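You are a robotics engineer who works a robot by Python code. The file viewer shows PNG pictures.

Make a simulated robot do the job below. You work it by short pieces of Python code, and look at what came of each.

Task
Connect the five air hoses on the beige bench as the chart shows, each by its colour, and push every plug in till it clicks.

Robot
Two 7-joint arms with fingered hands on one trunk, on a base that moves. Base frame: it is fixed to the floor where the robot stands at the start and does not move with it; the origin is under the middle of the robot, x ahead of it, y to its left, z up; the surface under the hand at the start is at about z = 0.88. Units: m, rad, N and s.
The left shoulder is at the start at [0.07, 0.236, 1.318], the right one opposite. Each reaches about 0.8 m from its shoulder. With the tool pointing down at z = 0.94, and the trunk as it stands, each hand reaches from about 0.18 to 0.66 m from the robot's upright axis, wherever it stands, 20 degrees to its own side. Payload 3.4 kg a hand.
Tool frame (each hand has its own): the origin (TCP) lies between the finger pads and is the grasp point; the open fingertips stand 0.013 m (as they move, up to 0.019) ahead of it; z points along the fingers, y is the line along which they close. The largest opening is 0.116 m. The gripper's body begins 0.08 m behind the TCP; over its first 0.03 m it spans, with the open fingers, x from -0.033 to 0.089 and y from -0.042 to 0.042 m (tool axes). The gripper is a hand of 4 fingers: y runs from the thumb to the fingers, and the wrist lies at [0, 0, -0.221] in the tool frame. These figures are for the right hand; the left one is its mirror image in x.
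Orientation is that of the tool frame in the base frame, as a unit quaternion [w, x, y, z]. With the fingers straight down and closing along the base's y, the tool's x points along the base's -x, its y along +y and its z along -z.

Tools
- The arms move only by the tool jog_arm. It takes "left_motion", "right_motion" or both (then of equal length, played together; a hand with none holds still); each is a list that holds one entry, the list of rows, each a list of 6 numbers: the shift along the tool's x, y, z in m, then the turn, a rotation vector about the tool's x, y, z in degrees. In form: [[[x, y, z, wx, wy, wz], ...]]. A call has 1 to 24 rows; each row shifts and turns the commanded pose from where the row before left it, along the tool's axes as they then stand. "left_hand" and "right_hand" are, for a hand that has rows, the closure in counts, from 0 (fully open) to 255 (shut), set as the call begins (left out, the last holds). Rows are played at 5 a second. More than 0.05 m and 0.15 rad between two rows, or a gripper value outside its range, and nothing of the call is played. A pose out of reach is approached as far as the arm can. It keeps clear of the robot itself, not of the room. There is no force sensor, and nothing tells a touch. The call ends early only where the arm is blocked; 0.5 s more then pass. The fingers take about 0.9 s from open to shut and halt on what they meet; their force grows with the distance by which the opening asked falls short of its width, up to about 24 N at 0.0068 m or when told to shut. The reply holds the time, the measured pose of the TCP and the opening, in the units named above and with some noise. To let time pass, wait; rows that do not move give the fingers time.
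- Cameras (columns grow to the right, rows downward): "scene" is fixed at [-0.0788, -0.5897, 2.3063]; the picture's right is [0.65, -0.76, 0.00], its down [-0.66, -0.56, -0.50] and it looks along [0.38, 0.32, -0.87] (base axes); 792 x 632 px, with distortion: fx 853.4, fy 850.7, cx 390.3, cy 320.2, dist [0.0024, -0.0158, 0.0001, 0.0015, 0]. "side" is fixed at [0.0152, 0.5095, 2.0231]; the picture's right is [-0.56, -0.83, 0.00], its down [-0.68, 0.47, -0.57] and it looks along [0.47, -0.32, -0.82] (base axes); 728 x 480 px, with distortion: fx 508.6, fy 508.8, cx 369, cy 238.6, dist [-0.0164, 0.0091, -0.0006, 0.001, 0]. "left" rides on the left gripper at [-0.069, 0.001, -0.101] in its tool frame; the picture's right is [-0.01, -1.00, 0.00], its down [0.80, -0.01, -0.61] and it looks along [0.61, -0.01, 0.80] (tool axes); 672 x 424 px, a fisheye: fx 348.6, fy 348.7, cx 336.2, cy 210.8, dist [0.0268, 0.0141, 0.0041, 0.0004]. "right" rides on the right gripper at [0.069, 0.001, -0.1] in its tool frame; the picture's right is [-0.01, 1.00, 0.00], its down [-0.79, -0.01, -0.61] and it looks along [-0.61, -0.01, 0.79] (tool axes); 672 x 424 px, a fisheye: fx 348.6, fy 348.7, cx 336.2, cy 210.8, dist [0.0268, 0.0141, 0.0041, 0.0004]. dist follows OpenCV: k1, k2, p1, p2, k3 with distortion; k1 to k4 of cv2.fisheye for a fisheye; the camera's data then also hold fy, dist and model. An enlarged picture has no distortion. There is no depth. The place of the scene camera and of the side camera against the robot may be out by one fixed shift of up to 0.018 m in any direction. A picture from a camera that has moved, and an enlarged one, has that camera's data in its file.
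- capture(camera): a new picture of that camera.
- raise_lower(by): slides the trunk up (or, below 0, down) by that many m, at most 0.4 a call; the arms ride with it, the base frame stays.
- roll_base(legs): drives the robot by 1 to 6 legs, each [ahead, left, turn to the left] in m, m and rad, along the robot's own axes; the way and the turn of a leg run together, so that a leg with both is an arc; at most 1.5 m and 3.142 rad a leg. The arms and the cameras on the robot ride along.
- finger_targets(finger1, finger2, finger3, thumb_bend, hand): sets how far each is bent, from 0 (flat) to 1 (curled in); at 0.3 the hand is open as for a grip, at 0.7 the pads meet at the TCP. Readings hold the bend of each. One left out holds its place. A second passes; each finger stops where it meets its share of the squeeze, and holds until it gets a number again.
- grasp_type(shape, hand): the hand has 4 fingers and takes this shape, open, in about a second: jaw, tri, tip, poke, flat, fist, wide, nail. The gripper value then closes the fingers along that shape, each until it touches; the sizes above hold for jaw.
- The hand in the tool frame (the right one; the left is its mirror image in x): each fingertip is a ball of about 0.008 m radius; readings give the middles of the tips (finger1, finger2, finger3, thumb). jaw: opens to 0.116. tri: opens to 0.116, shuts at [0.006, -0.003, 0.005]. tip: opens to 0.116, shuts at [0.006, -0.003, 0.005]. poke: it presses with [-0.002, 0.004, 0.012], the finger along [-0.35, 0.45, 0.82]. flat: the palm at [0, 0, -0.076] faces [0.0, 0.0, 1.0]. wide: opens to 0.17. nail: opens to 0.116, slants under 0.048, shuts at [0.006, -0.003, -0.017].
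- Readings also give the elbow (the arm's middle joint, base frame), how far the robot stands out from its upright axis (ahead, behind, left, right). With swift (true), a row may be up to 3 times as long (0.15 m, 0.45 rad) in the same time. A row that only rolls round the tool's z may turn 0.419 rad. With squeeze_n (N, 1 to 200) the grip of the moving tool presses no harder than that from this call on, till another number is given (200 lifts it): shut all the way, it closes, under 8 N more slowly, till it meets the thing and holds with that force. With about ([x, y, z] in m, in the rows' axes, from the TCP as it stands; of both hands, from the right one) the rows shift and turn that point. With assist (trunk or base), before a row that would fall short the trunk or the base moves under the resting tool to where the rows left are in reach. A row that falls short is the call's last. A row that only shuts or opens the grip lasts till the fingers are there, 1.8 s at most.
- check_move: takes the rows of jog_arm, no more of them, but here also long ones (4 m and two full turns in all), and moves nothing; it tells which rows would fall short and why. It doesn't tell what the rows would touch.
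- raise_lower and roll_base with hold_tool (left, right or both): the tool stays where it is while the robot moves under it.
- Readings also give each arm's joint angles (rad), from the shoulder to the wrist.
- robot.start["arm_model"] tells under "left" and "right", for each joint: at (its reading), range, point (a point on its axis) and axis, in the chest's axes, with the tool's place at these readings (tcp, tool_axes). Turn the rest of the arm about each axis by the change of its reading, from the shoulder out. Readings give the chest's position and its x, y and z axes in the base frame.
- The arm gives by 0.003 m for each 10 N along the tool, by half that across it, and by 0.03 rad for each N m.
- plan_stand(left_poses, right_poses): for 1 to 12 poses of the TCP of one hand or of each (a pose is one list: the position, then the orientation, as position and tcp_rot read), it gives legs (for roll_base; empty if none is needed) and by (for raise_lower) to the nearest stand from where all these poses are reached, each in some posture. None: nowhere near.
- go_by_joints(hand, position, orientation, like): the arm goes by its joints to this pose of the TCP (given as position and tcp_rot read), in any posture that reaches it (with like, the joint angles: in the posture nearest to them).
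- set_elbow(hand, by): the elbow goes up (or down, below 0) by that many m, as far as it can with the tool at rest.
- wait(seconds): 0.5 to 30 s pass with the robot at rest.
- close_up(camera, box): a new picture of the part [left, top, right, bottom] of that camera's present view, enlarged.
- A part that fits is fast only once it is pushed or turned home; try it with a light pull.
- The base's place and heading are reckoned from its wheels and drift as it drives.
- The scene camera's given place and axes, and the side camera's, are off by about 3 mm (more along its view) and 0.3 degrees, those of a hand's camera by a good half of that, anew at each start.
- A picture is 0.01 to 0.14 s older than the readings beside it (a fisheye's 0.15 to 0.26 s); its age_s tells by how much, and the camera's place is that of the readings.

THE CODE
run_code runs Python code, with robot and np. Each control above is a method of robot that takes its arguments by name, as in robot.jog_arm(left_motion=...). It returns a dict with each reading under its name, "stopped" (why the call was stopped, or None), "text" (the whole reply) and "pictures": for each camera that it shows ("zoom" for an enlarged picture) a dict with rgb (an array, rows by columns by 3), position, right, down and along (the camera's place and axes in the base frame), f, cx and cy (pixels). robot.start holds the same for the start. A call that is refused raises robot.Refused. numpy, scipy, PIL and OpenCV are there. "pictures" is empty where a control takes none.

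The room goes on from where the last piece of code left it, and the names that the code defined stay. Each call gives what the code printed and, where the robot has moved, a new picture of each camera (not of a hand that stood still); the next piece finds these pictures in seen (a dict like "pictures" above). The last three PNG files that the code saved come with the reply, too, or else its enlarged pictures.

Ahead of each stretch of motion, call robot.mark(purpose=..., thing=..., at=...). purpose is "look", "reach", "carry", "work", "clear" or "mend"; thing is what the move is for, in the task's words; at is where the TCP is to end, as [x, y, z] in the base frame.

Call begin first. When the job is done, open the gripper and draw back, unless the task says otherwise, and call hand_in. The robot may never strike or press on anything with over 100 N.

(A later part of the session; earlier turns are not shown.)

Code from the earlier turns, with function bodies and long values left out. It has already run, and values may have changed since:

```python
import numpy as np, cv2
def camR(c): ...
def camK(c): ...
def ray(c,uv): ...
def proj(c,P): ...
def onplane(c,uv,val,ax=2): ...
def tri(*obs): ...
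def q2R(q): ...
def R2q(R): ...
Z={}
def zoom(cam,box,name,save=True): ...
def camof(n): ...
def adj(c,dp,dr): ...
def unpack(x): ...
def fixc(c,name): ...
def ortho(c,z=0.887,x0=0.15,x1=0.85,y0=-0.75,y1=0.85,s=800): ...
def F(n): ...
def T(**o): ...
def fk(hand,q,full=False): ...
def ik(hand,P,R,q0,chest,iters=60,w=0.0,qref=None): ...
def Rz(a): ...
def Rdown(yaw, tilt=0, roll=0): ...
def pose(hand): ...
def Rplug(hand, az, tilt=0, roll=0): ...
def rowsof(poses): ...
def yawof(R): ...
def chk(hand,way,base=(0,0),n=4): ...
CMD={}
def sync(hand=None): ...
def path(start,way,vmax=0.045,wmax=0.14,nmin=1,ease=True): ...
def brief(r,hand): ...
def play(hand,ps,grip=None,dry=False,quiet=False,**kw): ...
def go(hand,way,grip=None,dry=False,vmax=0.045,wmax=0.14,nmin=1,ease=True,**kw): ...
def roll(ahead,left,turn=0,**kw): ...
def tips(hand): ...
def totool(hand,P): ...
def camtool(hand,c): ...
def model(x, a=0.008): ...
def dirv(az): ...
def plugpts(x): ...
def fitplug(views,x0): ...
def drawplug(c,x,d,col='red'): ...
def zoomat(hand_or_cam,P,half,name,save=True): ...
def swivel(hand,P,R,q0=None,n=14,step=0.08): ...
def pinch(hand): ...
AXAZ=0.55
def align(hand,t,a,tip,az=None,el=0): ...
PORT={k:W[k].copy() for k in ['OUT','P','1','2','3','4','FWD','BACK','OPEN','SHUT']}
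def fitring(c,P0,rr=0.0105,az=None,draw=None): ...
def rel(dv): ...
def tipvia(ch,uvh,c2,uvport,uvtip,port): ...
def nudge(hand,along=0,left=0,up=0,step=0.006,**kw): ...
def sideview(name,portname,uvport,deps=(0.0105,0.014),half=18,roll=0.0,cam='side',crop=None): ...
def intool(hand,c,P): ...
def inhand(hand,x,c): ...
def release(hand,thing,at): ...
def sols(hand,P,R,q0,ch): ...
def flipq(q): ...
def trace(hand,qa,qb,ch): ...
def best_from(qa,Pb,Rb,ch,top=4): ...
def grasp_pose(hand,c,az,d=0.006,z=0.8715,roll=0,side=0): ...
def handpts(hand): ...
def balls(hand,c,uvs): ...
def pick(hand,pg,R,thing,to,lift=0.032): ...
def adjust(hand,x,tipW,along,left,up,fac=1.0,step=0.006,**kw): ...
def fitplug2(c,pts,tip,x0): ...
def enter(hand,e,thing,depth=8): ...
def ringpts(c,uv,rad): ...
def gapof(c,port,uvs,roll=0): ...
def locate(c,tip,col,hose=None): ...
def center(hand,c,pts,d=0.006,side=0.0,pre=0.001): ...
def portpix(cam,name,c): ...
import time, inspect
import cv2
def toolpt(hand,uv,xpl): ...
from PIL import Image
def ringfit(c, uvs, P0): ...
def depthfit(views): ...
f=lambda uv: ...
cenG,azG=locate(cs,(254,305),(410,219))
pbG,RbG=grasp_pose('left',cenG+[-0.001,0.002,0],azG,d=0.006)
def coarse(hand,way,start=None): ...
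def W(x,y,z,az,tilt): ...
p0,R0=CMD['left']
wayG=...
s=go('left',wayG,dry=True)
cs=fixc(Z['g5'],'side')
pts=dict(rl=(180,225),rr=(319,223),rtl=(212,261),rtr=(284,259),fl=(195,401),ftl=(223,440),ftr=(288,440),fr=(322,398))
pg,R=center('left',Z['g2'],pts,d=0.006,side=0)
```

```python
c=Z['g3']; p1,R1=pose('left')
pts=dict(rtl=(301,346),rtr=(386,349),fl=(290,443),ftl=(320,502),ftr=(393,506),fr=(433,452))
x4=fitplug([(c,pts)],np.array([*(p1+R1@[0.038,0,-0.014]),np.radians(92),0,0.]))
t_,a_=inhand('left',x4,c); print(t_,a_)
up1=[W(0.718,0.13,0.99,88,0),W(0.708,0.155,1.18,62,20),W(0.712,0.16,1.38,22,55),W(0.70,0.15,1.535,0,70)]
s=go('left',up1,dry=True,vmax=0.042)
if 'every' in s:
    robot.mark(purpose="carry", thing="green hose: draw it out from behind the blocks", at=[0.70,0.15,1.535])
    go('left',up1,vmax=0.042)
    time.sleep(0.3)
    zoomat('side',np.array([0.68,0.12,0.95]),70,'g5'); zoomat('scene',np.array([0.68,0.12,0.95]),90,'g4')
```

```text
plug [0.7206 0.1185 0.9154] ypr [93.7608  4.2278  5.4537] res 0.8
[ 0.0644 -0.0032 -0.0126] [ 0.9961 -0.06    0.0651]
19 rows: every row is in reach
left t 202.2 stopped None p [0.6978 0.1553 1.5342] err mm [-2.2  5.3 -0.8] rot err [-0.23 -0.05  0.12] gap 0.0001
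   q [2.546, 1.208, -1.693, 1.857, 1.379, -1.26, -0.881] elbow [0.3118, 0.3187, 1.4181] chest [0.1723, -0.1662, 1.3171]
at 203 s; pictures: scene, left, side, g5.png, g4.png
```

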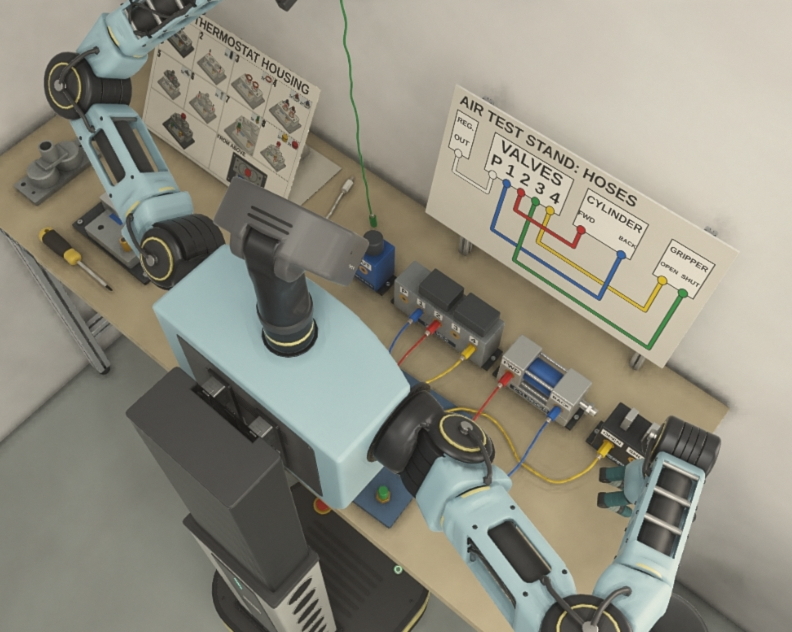

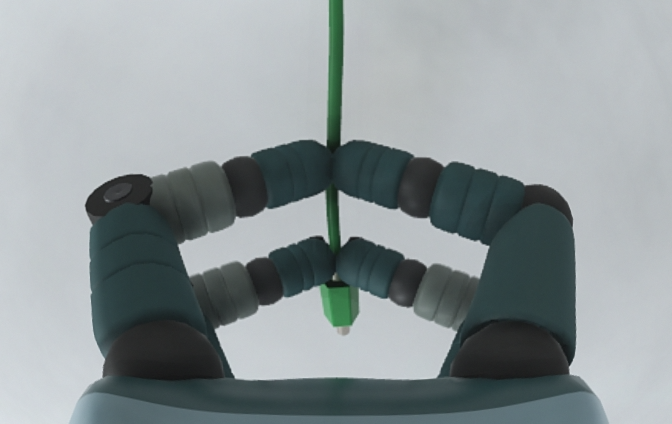

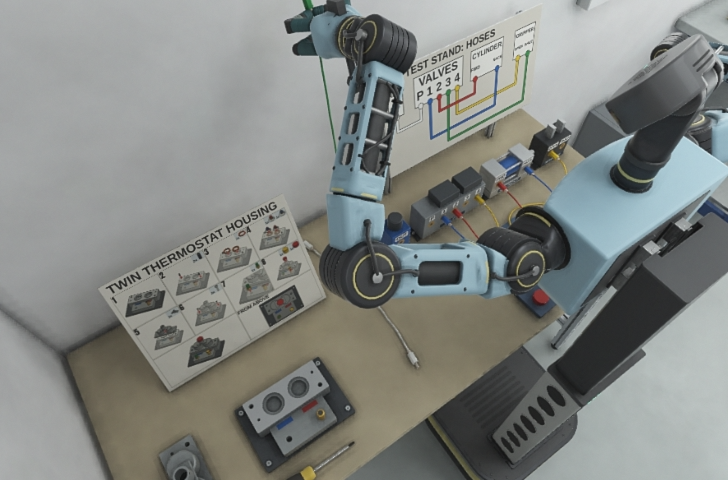

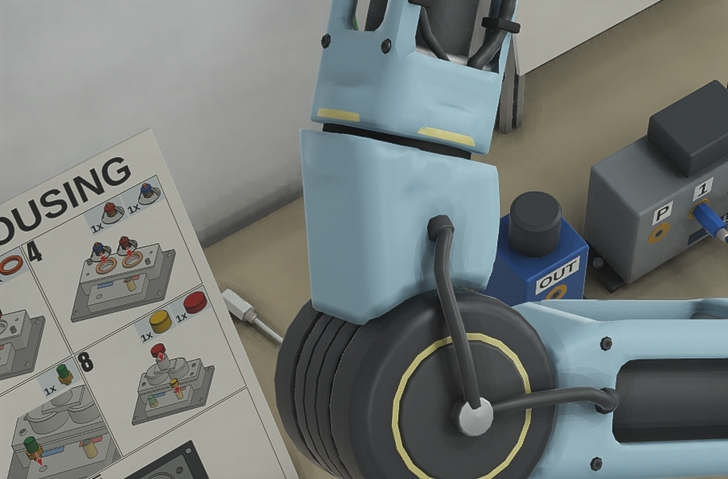

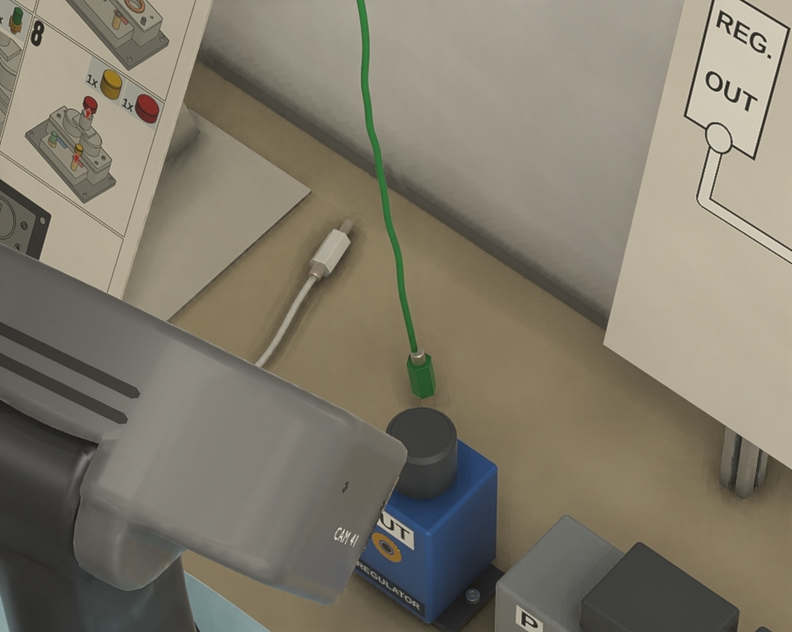

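```python
def greenplug(c,box):
    im=c['rgb'].astype(int); x0,y0,x1,y1=box
    s=im[y0:y1,x0:x1]; m=((s[...,1]-s[...,0]>25)&(s[...,1]-s[...,2]>15)).astype(np.uint8)
    m=cv2.morphologyEx(m,cv2.MORPH_OPEN,np.ones((4,4),np.uint8))
    ys,xs=np.nonzero(m)
    return (xs.mean()+x0,ys.mean()+y0) if len(xs) else None
t0=time.time()
for i in range(8):
    r=robot.capture(camera='scene'); c=r['pictures']['scene']
    uv=greenplug(c,(320,150,430,260))
    print(round(time.time()-t0,2),r.get('clock'),uv, onplane(fixc(c,'scene'),uv,0.93).round(3) if uv else None)
zoomat('scene',np.array([0.68,0.12,0.95]),90,'g4')
```

```text
8.02 None (np.float64(360.5), np.float64(214.5)) [0.664 0.122 0.93 ]
10.63 None (np.float64(360.0), np.float64(214.5)) [0.664 0.123 0.93 ]
12.43 None (np.float64(360.0), np.float64(214.5)) [0.664 0.123 0.93 ]
14.18 None (np.float64(359.8787878787879), np.float64(214.15151515151516)) [0.664 0.124 0.93 ]
15.95 None (np.float64(359.8787878787879), np.float64(214.0)) [0.664 0.124 0.93 ]
17.7 None (np.float64(359.1212121212121), np.float64(213.84848484848484)) [0.664 0.125 0.93 ]
19.49 None (np.float64(359.05882352941177), np.float64(213.91176470588235)) [0.663 0.125 0.93 ]
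21.29 None (np.float64(359.1212121212121), np.float64(213.84848484848484)) [0.664 0.125 0.93 ]
at 207 s; pictures: g4.png
```

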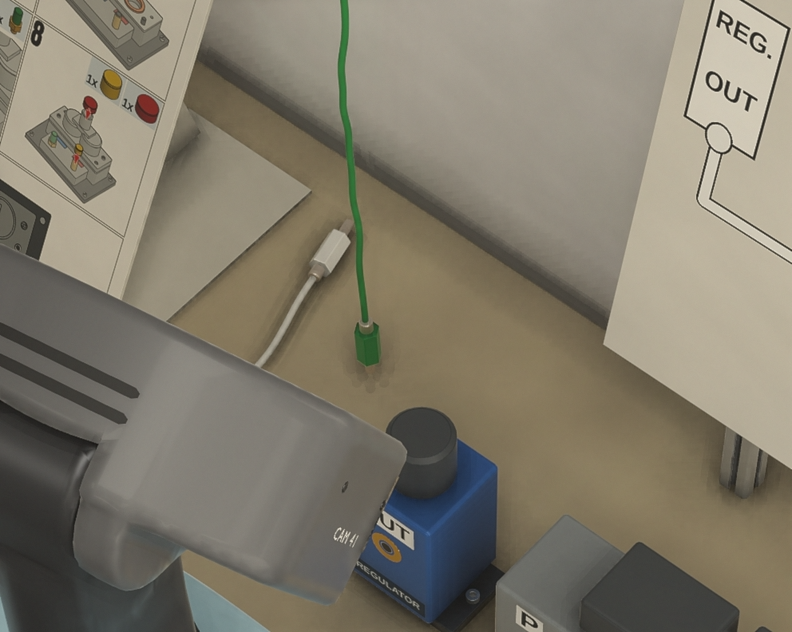

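```python
print(robot.start['pictures'].keys())
c0=fixc(robot.start['pictures']['side'],'side'); c1=fixc(robot.start['pictures']['scene'],'scene')
im0=robot.start['pictures']['side']['rgb']; im1=robot.start['pictures']['scene']['rgb']
u=proj(c0,np.array([0.35,-0.225,0.89])).astype(int); v=proj(c1,np.array([0.35,-0.225,0.89])).astype(int)
A=Image.fromarray(im0[u[1]-60:u[1]+60,u[0]-75:u[0]+75]).resize((750,600),Image.BICUBIC)
B=Image.fromarray(im1[v[1]-90:v[1]+90,v[0]-100:v[0]+100]).resize((667,600),Image.BICUBIC)
M=Image.new('RGB',(1417,600)); M.paste(A,(0,0)); M.paste(B,(750,0)); M.save('g6.png')
zoom('right',[500,30,672,260],'g1')
```

```text
dict_keys(['scene', 'right', 'left', 'side'])
at 207 s; pictures: g6.png, g1.png
```

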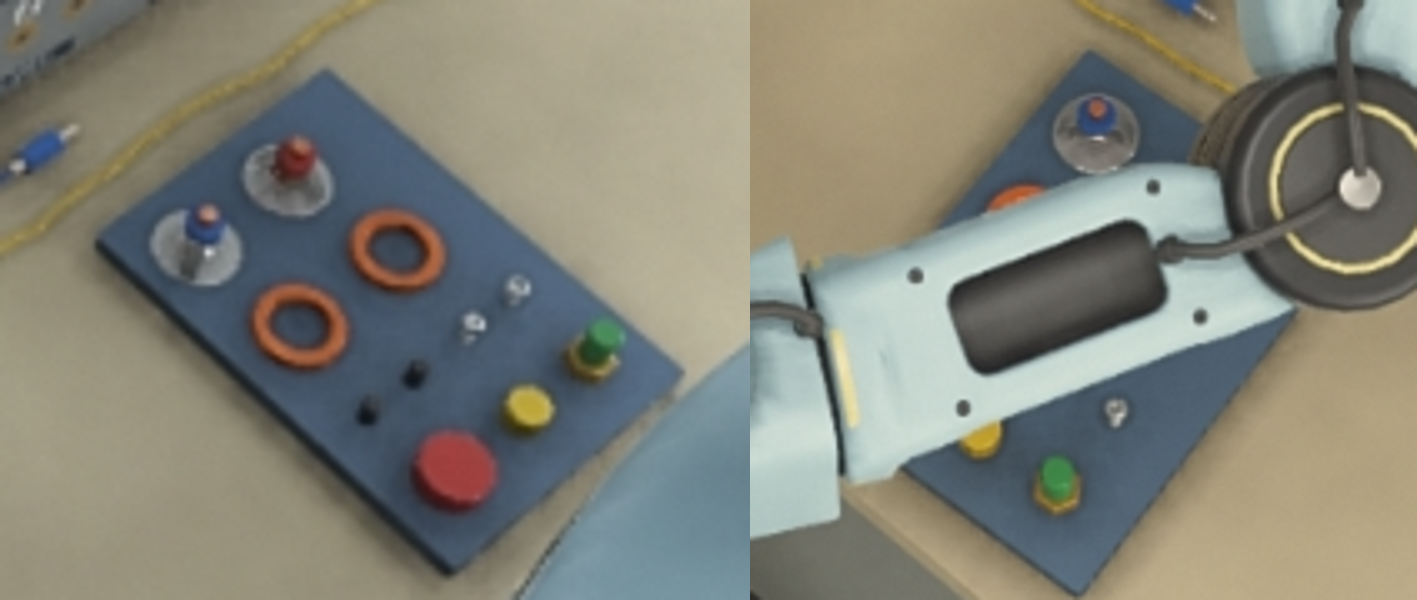

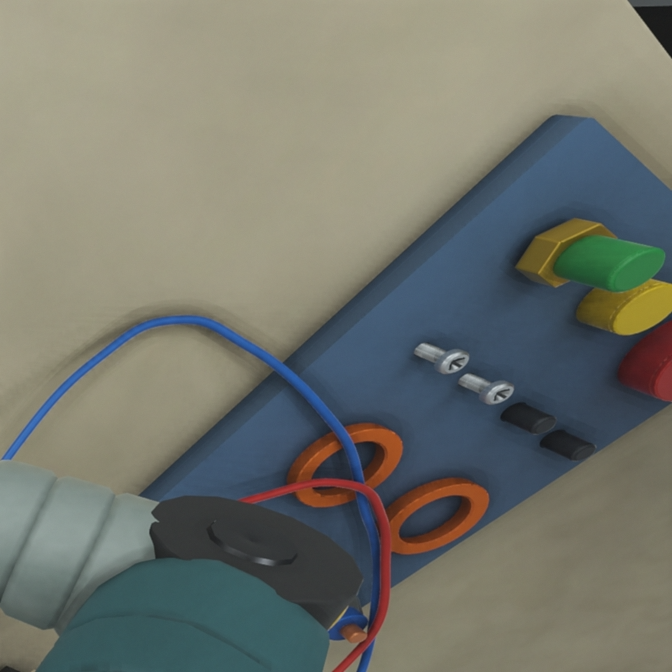

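```python
tr1=[W(0.68,0.155,1.572,-5,72),W(0.56,0.145,1.578,-30,72),W(0.472,0.075,1.572,-58,70),W(0.46,0.02,1.555,-65,68)]
a2=a_.copy(); a2[2]*=0.8; a2/=np.linalg.norm(a2)
ppG,RRG=align('left',t_,a2,PORT['3']+[-0.001,0,0.002]-0.013*dirv(AXAZ)); print(ppG)
tr2=[W(0.47,-0.05,1.45,-70,56),W(0.505,-0.15,1.31,-70,38),W(0.50,-0.235,1.14,-32,14),(ppG+[-0.003,-0.004,0.07],RRG),(ppG,RRG)]
print(coarse('left',tr1+tr2))
s=go('left',tr1,dry=True,vmax=0.028)
if 'every' in s:
    robot.mark(purpose="carry", thing="green plug to port 3", at=list(map(float,ppG)))
    go('left',tr1,vmax=0.028)
    for i in range(4):
        time.sleep(0.15)
        c=robot.capture(camera='side')['pictures']['side']; uv=greenplug(c,(340,200,500,330))
        print(uv, onplane(fixc(c,'side'),uv,0.925).round(3) if uv else None)
```

```text
[ 0.4887 -0.1938  0.9246]
every row is in reach
14 rows: every row is in reach
left t 210.8 stopped None p [0.4565 0.0249 1.5537] err mm [-3.5  4.9 -1.3] rot err [-0.44 -0.    0.26] gap 0.0001
   q [2.505, 1.429, -1.297, 1.951, 2.562, -1.337, -1.625] elbow [0.2728, 0.3373, 1.3744] chest [0.1708, -0.1654, 1.3153]
None None
None None
None None
None None
at 212 s; pictures: scene, left, side
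```

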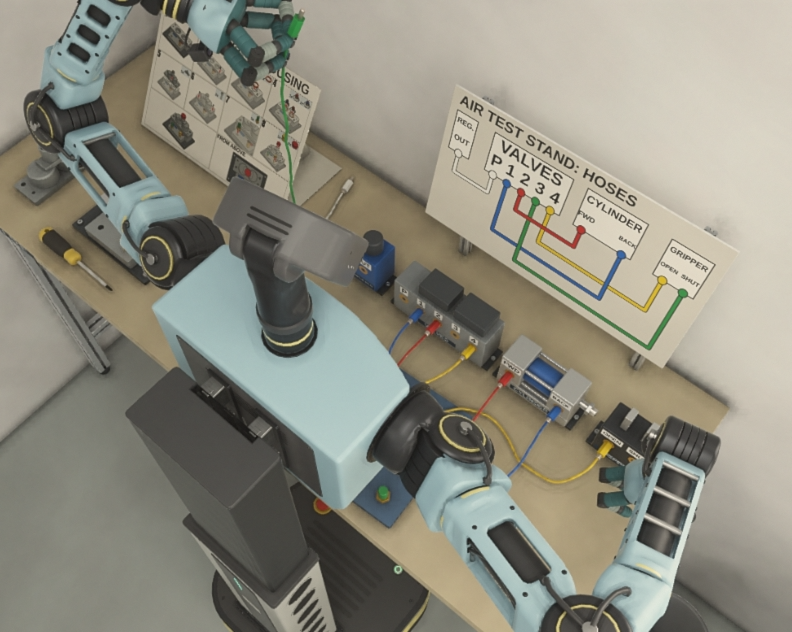

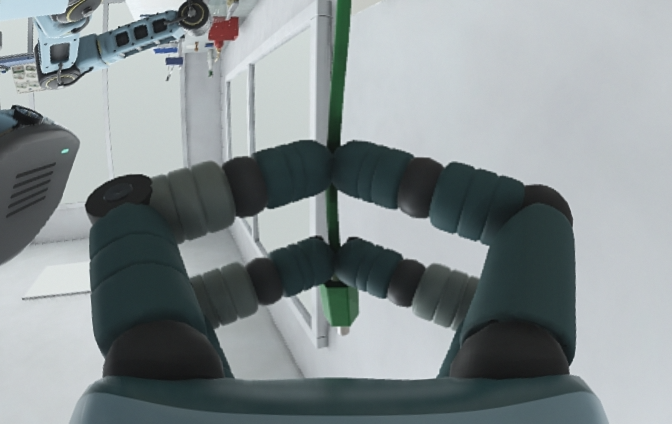

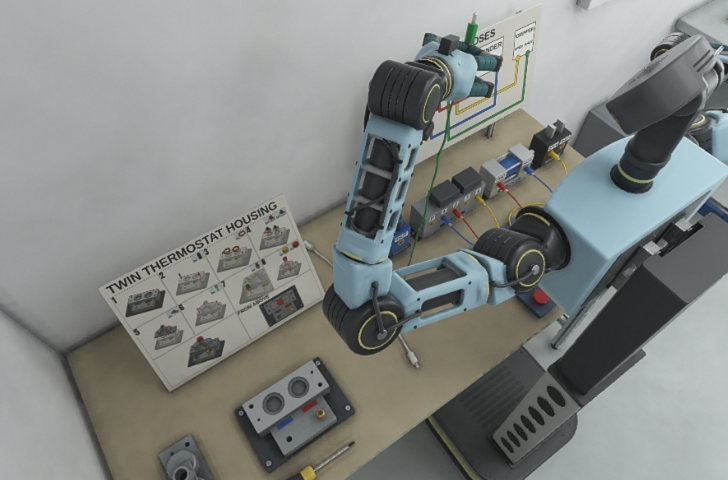

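```python
cr=zoom('right',[560,200,672,340],'g1')
cs=zoomat('side',np.array([0.45,0.05,1.0]),60,'g5')
print(proj(fixc(cs,'side'),np.array([0.44,0.05,0.92])), proj(cr,np.array([0.44,0.05,0.92])))
```

```text
[363.3039 318.8067] [519.7888 400.8599]
at 215 s; pictures: g1.png, g5.png
```

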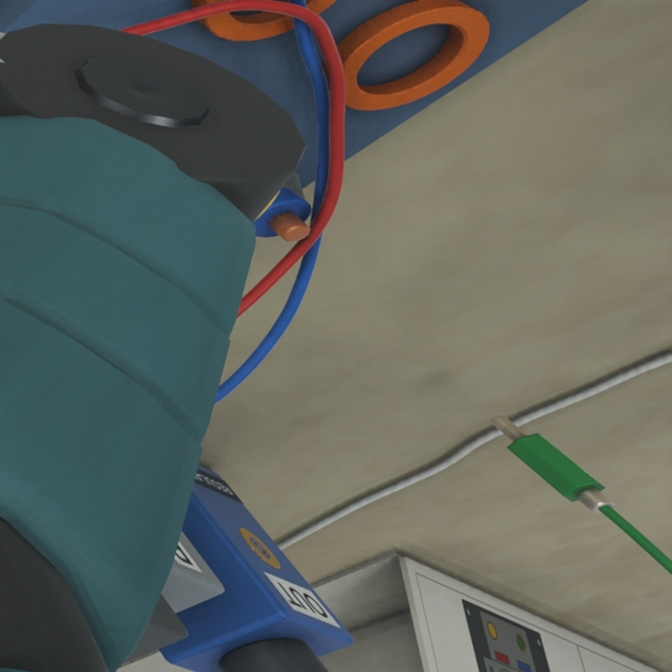

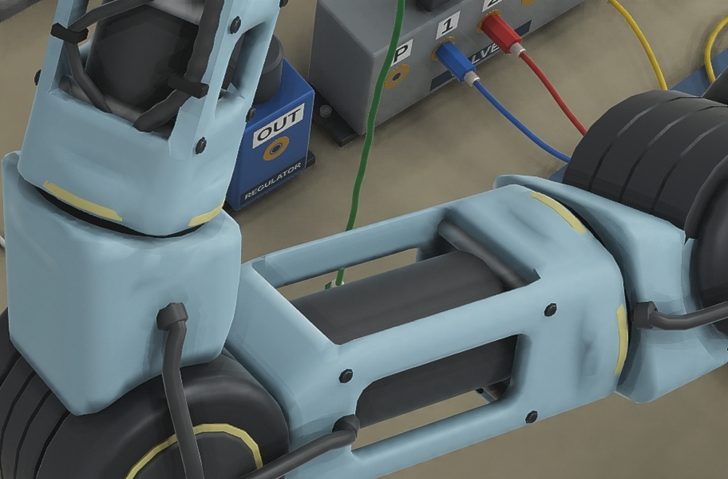

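```python
print(tri((cr,(601,504)),(fixc(cs,'side'),(338,286))))
P=tri((cr,(601,504)),(fixc(cs,'side'),(338,286)))[0]
print('tip',onplane(cr,(499,422),P[1],1))
for i in range(3):
    time.sleep(0.25)
    c=robot.capture(camera='right')['pictures']['right']; print(greenplug(c,(600,240,672,330)))
```

```text
(array([0.4509, 0.0657, 0.961 ]), [0.0003, 0.0003])
tip [0.4537 0.0657 0.918 ]
(np.float64(660.35), np.float64(304.575))
(np.float64(660.3456790123457), np.float64(304.641975308642))
(np.float64(660.3456790123457), np.float64(304.641975308642))
at 216 s; pictures: none, as the robot has not moved
```

```python
tr2=[W(0.456,-0.025,1.52,-68,66),W(0.462,-0.085,1.44,-72,55),W(0.49,-0.17,1.30,-66,34),W(0.495,-0.24,1.14,-32,13),(ppG+[-0.003,-0.004,0.07],RRG),(ppG,RRG)]
s=go('left',tr2,dry=True,vmax=0.04)
if 'every' in s:
    go('left',tr2,vmax=0.04)
    time.sleep(0.8)
    c=zoom('left',[255,230,415,390],'g3'); zoomat('scene',PORT['3']-[0.012,0,0],28,'g4'); zoomat('side',PORT['3']-[0.012,0,0],18,'g5')
else: print(s)
```

```text
20 rows: every row is in reach
left t 221.2 stopped None p [ 0.4878 -0.1934  0.9232] err mm [-0.9  0.4 -1.4] rot err [-0.14 -0.22  0.14] gap 0.0001
   q [1.805, -0.108, -2.325, 1.862, 1.525, -0.777, 0.302] elbow [0.5044, 0.0226, 1.3613] chest [0.1715, -0.1674, 1.3198]
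at 222 s; pictures: scene, left, side, g3.png, g4.png, g5.png
```

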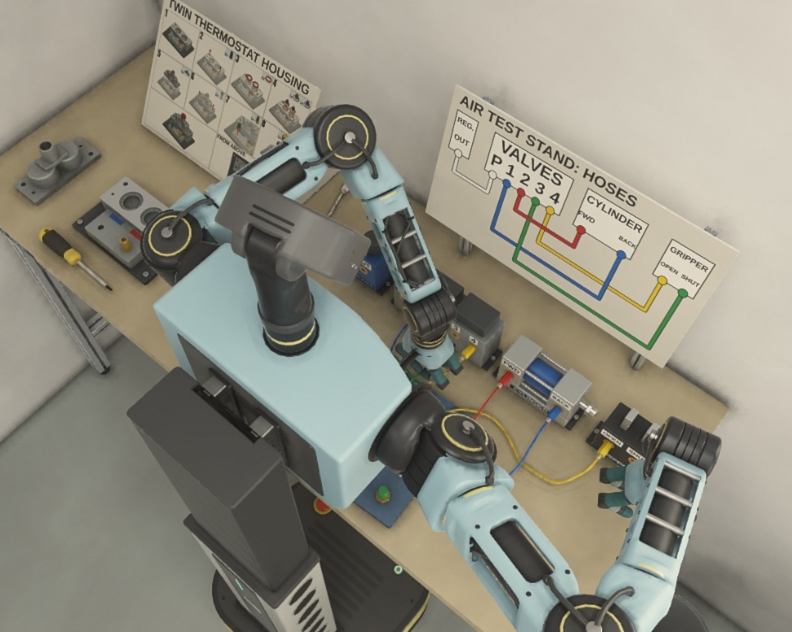

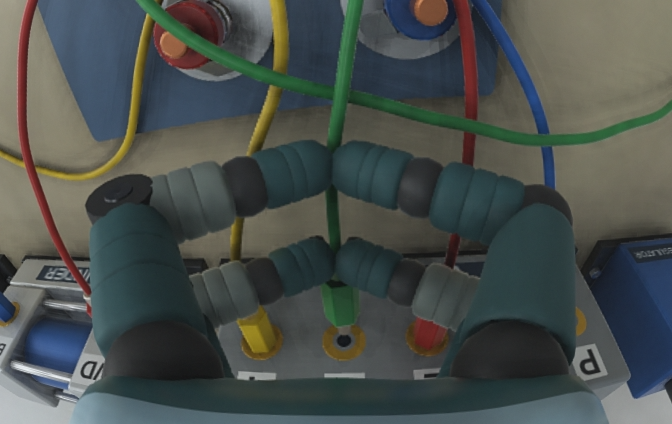

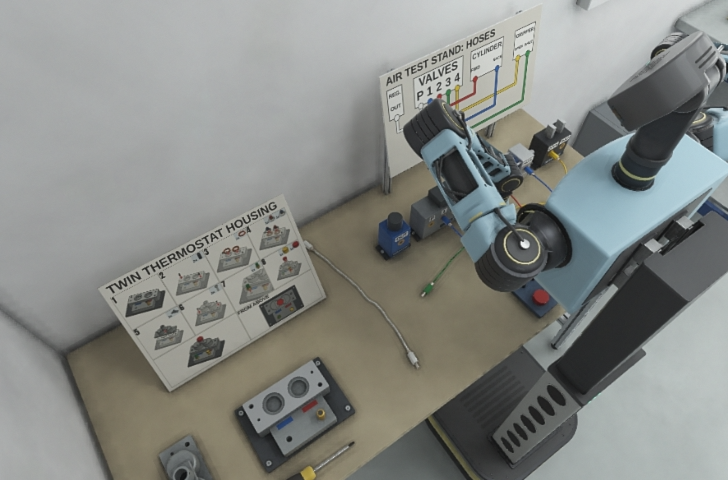

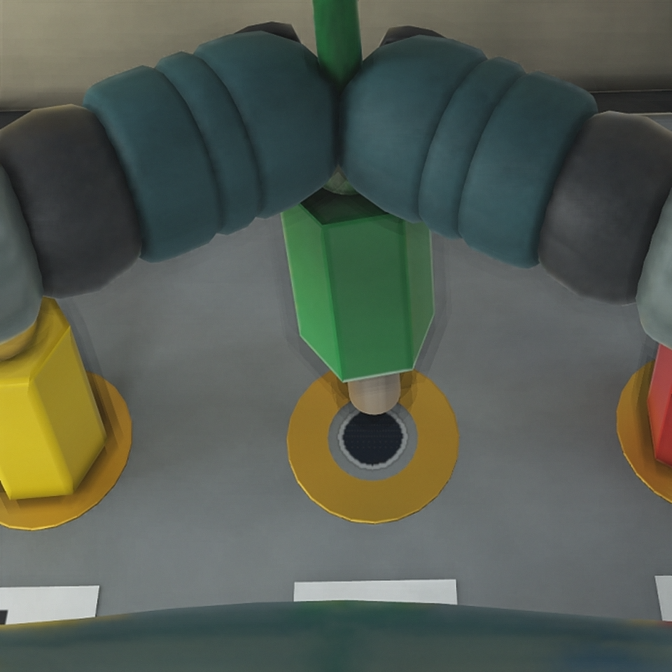

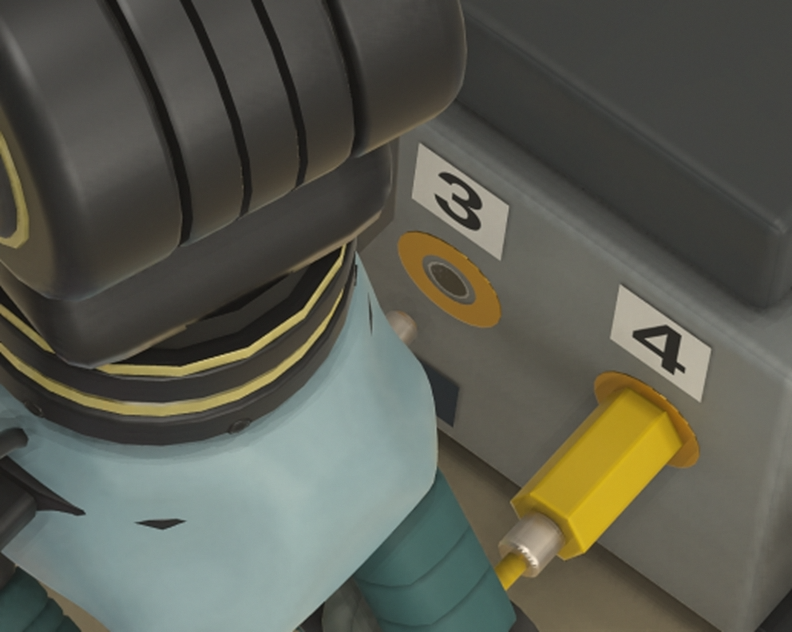

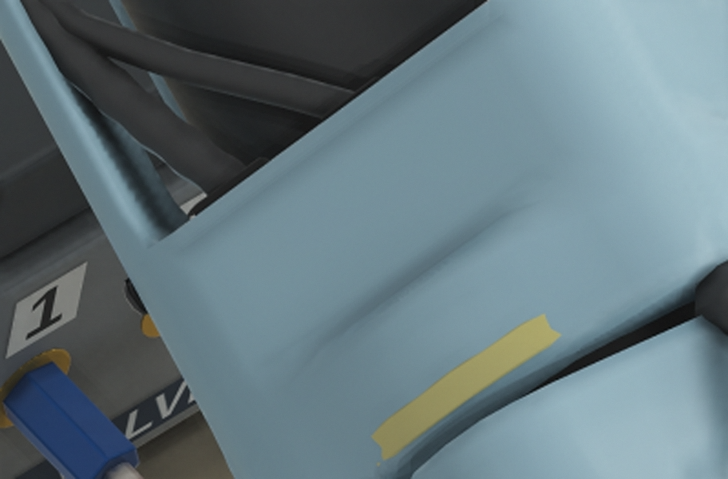

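```python
c=Z['g3']; p1,R1=pose('left')
port=fitring(c,onplane(c,(373,439),0.5655,0)); print('port',port)
pts=dict(rtl=(325,225),rtr=(404,220),fl=(299,335),ftl=(342,381),ftr=(413,370),fr=(434,310))
xa=fitplug([(c,pts)],np.array([*(p1+R1@[0.038,0,-0.014]),0,0,0.1])); t_,a_=inhand('left',xa,c); print(t_,a_, 'tip px',proj(c,p1+R1@t_), 'e',rel(p1+R1@t_-port))
tp=tipvia(c,(375,390),fixc(Z['g4'],'scene'),(449,279),(402,326),port)
x5=fitplug2(c,pts,tp,xa)
e=rel(tp-port)
if abs(e[1])<5 and abs(e[2])<5:
    adjust('left',x5,tp,-e[0]-3.0,-e[1],-e[2],fac=0.8)
    time.sleep(0.7)
    c=zoom('left',[255,230,415,390],'g3'); zoomat('scene',PORT['3']-[0.006,0,0],18,'g4')
```

```text
ring [ 0.5662 -0.1919  0.9387] inl 99 / 103 uv [372.1256 437.1706]
port [ 0.5662 -0.1919  0.9387]
plug [ 0.5283 -0.1921  0.9386] ypr [ 1.2367 -0.6371 -8.3281] res 3.7
[ 0.066  -0.0038 -0.0127] [ 0.9966 -0.0696  0.0447] tip px [361.8476 387.4018] e [-13.1  -0.8   0.9]
tip-port (along,left,up) mm [-11.9   0.6   0.6] [0.0002, 0.0002]
plug [ 0.5274 -0.1921  0.9392] ypr [ 1.2333 -0.4059 -8.3131] res 3.8
left t 223.3 stopped None p [ 0.4974 -0.1912  0.924 ] err mm [-0.1  2.5 -0.4] rot err [-0.23 -0.42  0.11] gap 0.0001
   q [1.799, -0.094, -2.323, 1.838, 1.545, -0.782, 0.248] elbow [0.5052, 0.0253, 1.3612] chest [0.1716, -0.1673, 1.3198]
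at 225 s; pictures: scene, left, side, g3.png, g4.png
```

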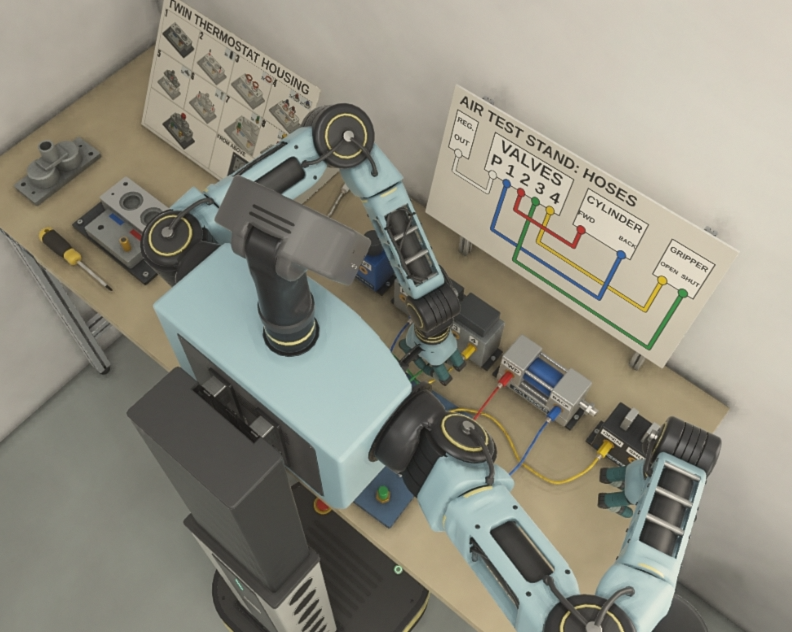

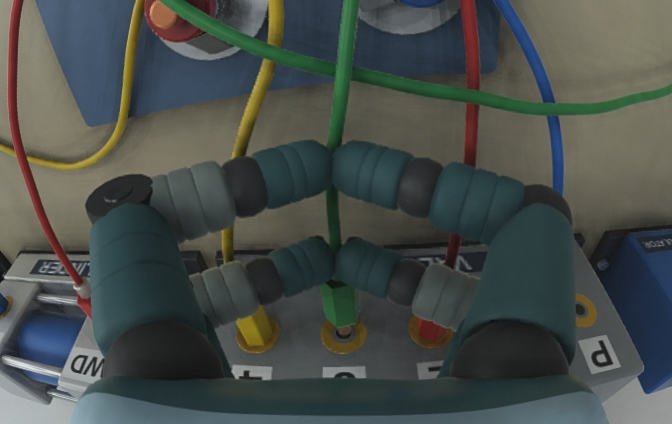

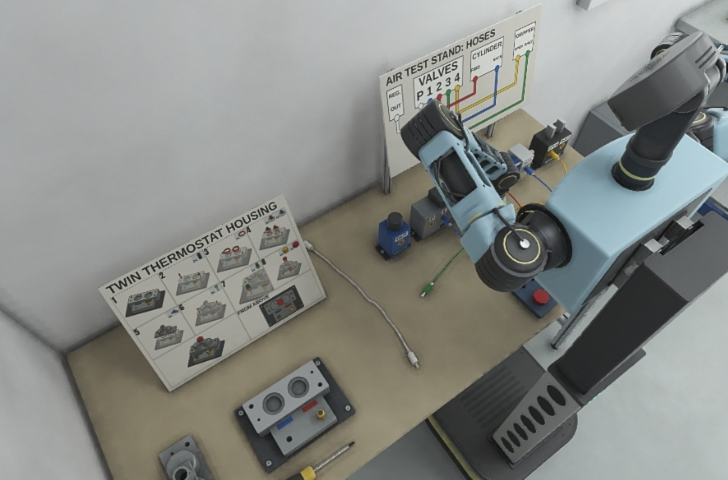

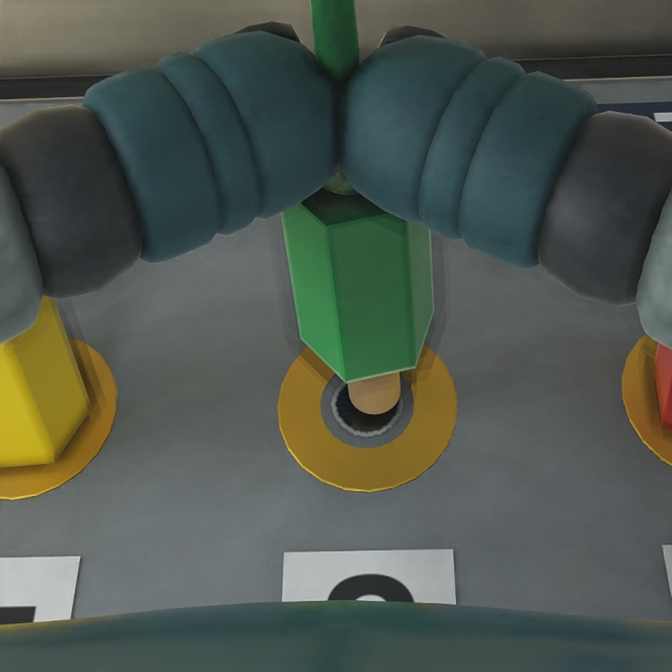

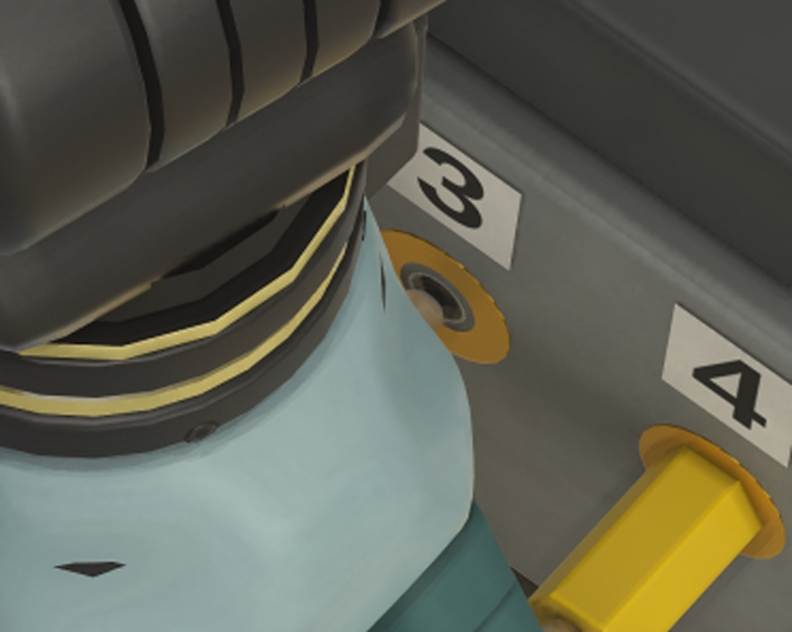

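```python
c=Z['g3']
port=fitring(c,onplane(c,(367,407),0.5662,0))
tp=tipvia(c,(375,390),fixc(Z['g4'],'scene'),(438,297),(424,307),port)
e=rel(tp-port); print('e',e)
if abs(e[1])<1.6 and abs(e[2])<1.5:
    enter('left',e*[1,1,0.8],'push green plug into port 3')
    time.sleep(0.5)
    c=zoom('left',[255,230,415,390],'g3')
```

```text
ring [ 0.5646 -0.1927  0.9399] inl 91 / 91 uv [366.6112 403.9763]
tip-port (along,left,up) mm [-1.6  0.9 -0.9] [0.0002, 0.0002]
e [-1.6  0.9 -0.9]
left t 226.7 stopped None p [ 0.5039 -0.1927  0.9255] err mm [-3.2  1.8  0.4] rot err [-0.34  0.04  0.22] gap 0.0001
   q [1.789, -0.08, -2.32, 1.812, 1.567, -0.787, 0.201] elbow [0.5088, 0.0295, 1.358] chest [0.1714, -0.1682, 1.3206]
at 227 s; pictures: scene, left, side, g3.png
```

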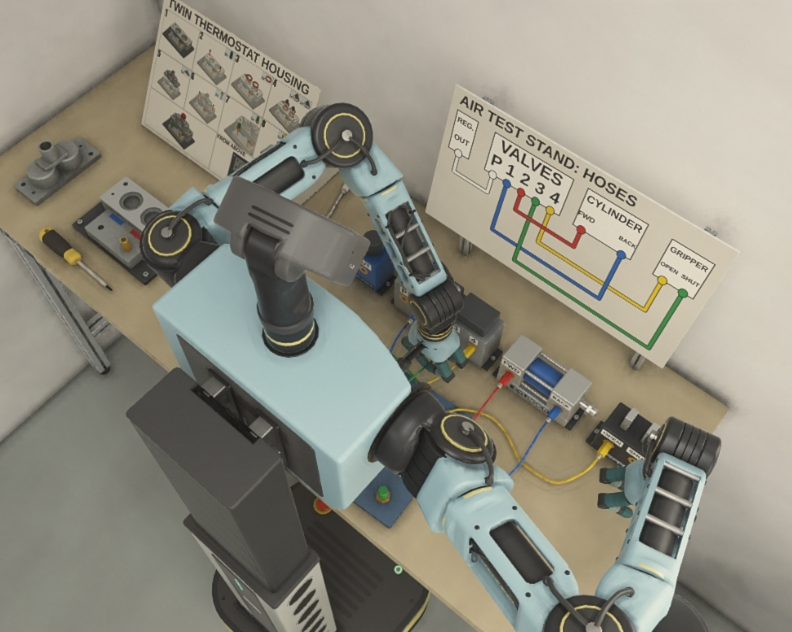

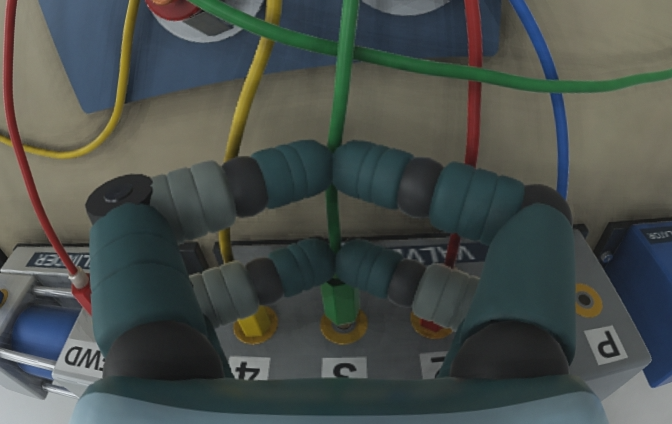

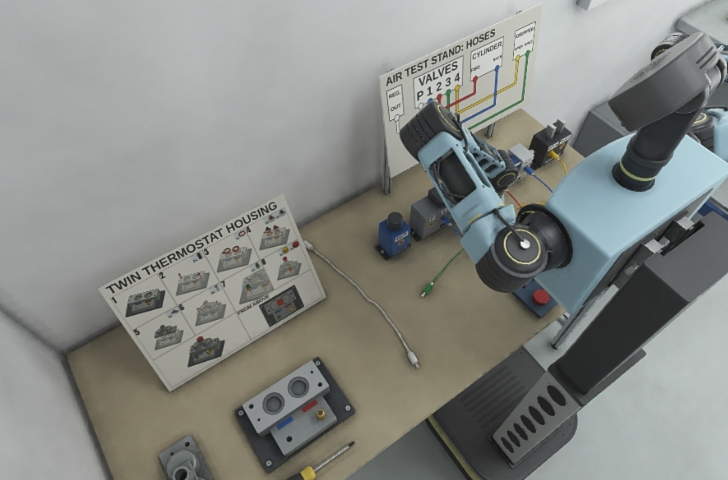

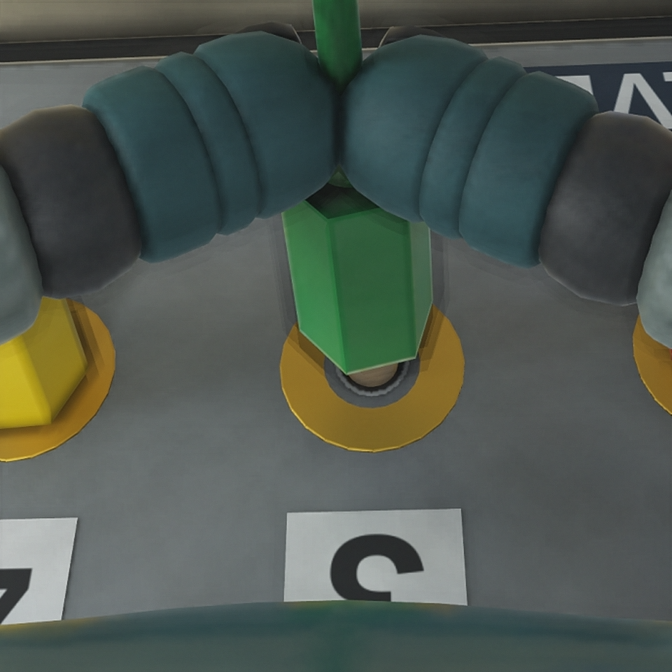

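```python
nudge('left',17,0,-1.8,step=0.0023,grip=255,squeeze_n=10)
time.sleep(0.5)
c=zoom('left',[255,230,415,390],'g3')
```

```text
left t 228.7 stopped None p [ 0.5141 -0.1922  0.9238] err mm [-10.    2.2   0.5] rot err [-0.23 -0.31  0.11] gap 0.0001
   q [1.747, -0.042, -2.288, 1.768, 1.56, -0.831, 0.14] elbow [0.5065, 0.0393, 1.3481] chest [0.1666, -0.1691, 1.3179]
   tips [[-0.0195, 0.0065, -0.0174], [0.0188, 0.0068, -0.0175], [0.019, -0.0062, -0.0177], [-0.019, -0.0049, -0.0165]]
at 229 s; pictures: scene, right, left, side, g3.png
```

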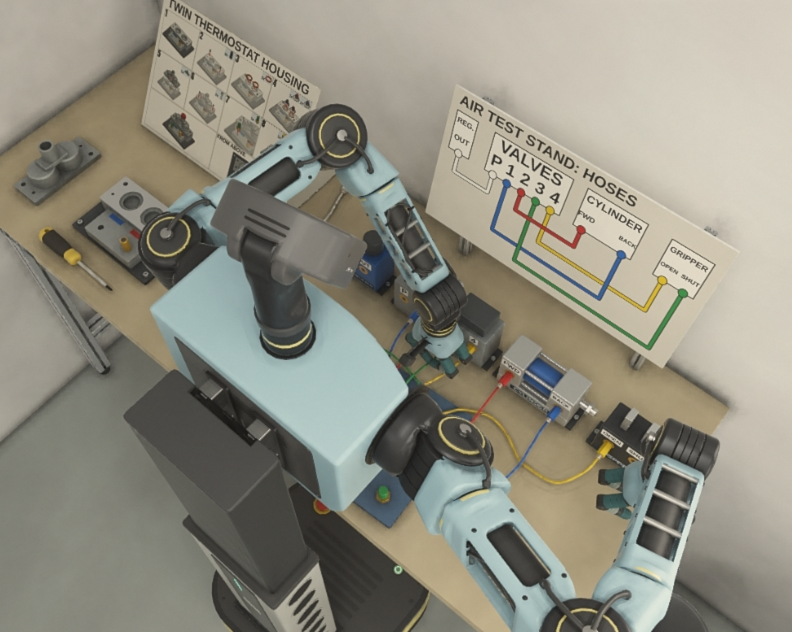

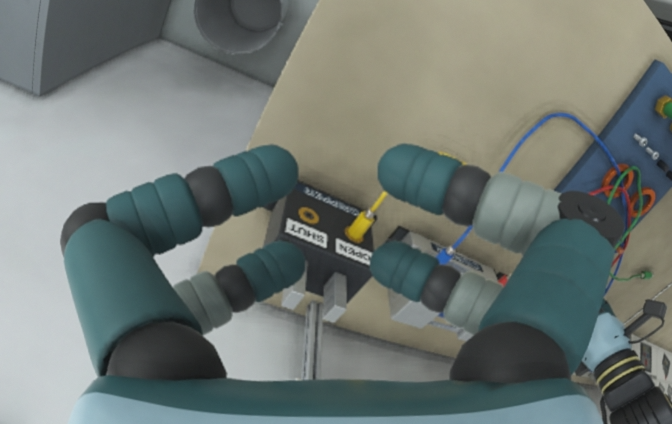

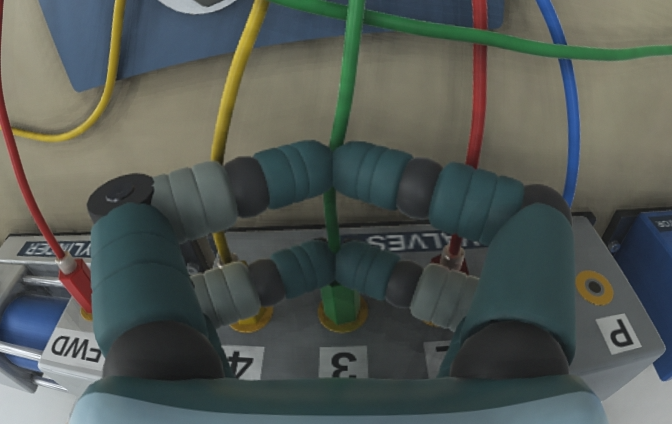

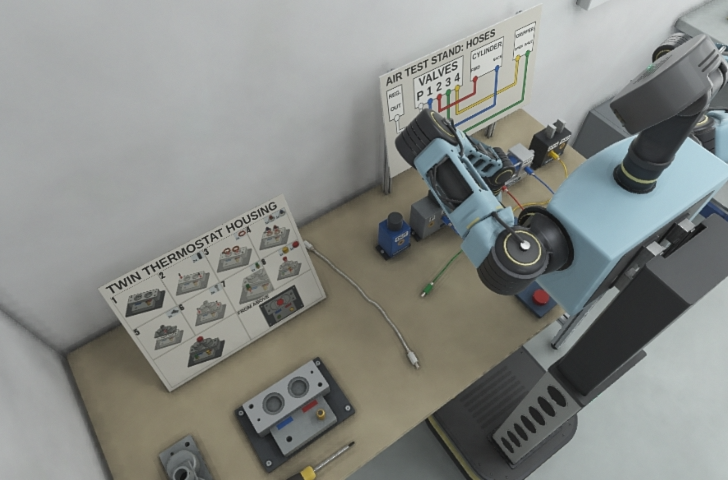

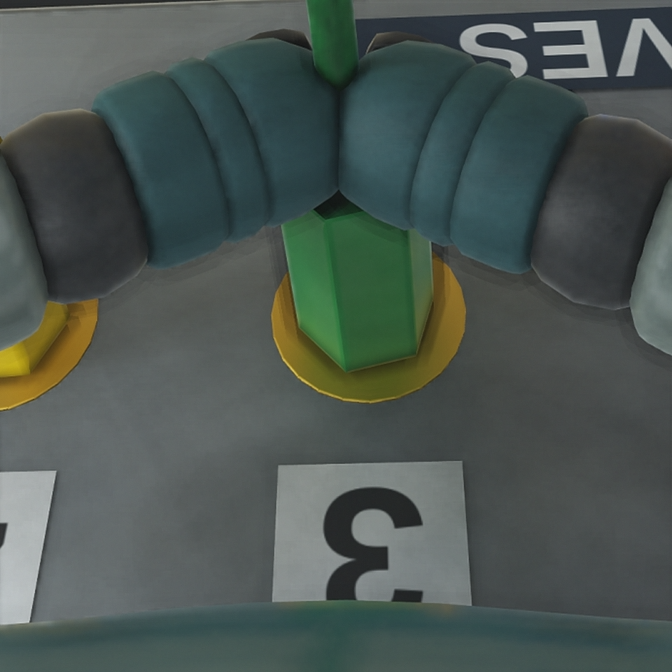

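```python
c=Z['g3']
port=fitring(c,onplane(c,(369,316),0.565,0))
g=gapof(c,port,dict(l=(299,326),tl=(346,372),tr=(416,356)),roll=np.radians(-12)); print(g)
if np.mean(g)<0.8:
    robot.mark(purpose="work", thing="green plug in port 3: light pull test", at=[0.510,-0.1922,0.924])
    nudge('left',-14,0,0.5,step=0.004)
    time.sleep(0.6)
    c=zoom('left',[255,230,415,390],'g3')
    zoomat('side',np.array([0.45,0.0,0.886]),35,'g5'); zoomat('side',np.array([0.70,0.2,0.886]),40,'g6')
```

```text
ring [ 0.5654 -0.1927  0.9394] inl 82 / 82 uv [367.7333 312.423 ]
[0.2, 0.2, 0.3]
left t 230.1 stopped None p [ 0.5105 -0.1921  0.9231] err mm [ 0.4  2.4 -0.7] rot err [-0.34 -0.08  0.11] gap 0.0001
   q [1.752, -0.042, -2.286, 1.798, 1.539, -0.833, 0.178] elbow [0.5129, 0.0363, 1.3473] chest [0.1737, -0.1676, 1.3179]
   tips [[-0.0191, 0.0079, -0.0167], [0.0188, 0.0068, -0.0175], [0.019, -0.0062, -0.0177], [-0.019, -0.0049, -0.0165]]
at 230 s; pictures: scene, right, left, side, g3.png, g5.png, g6.png
```

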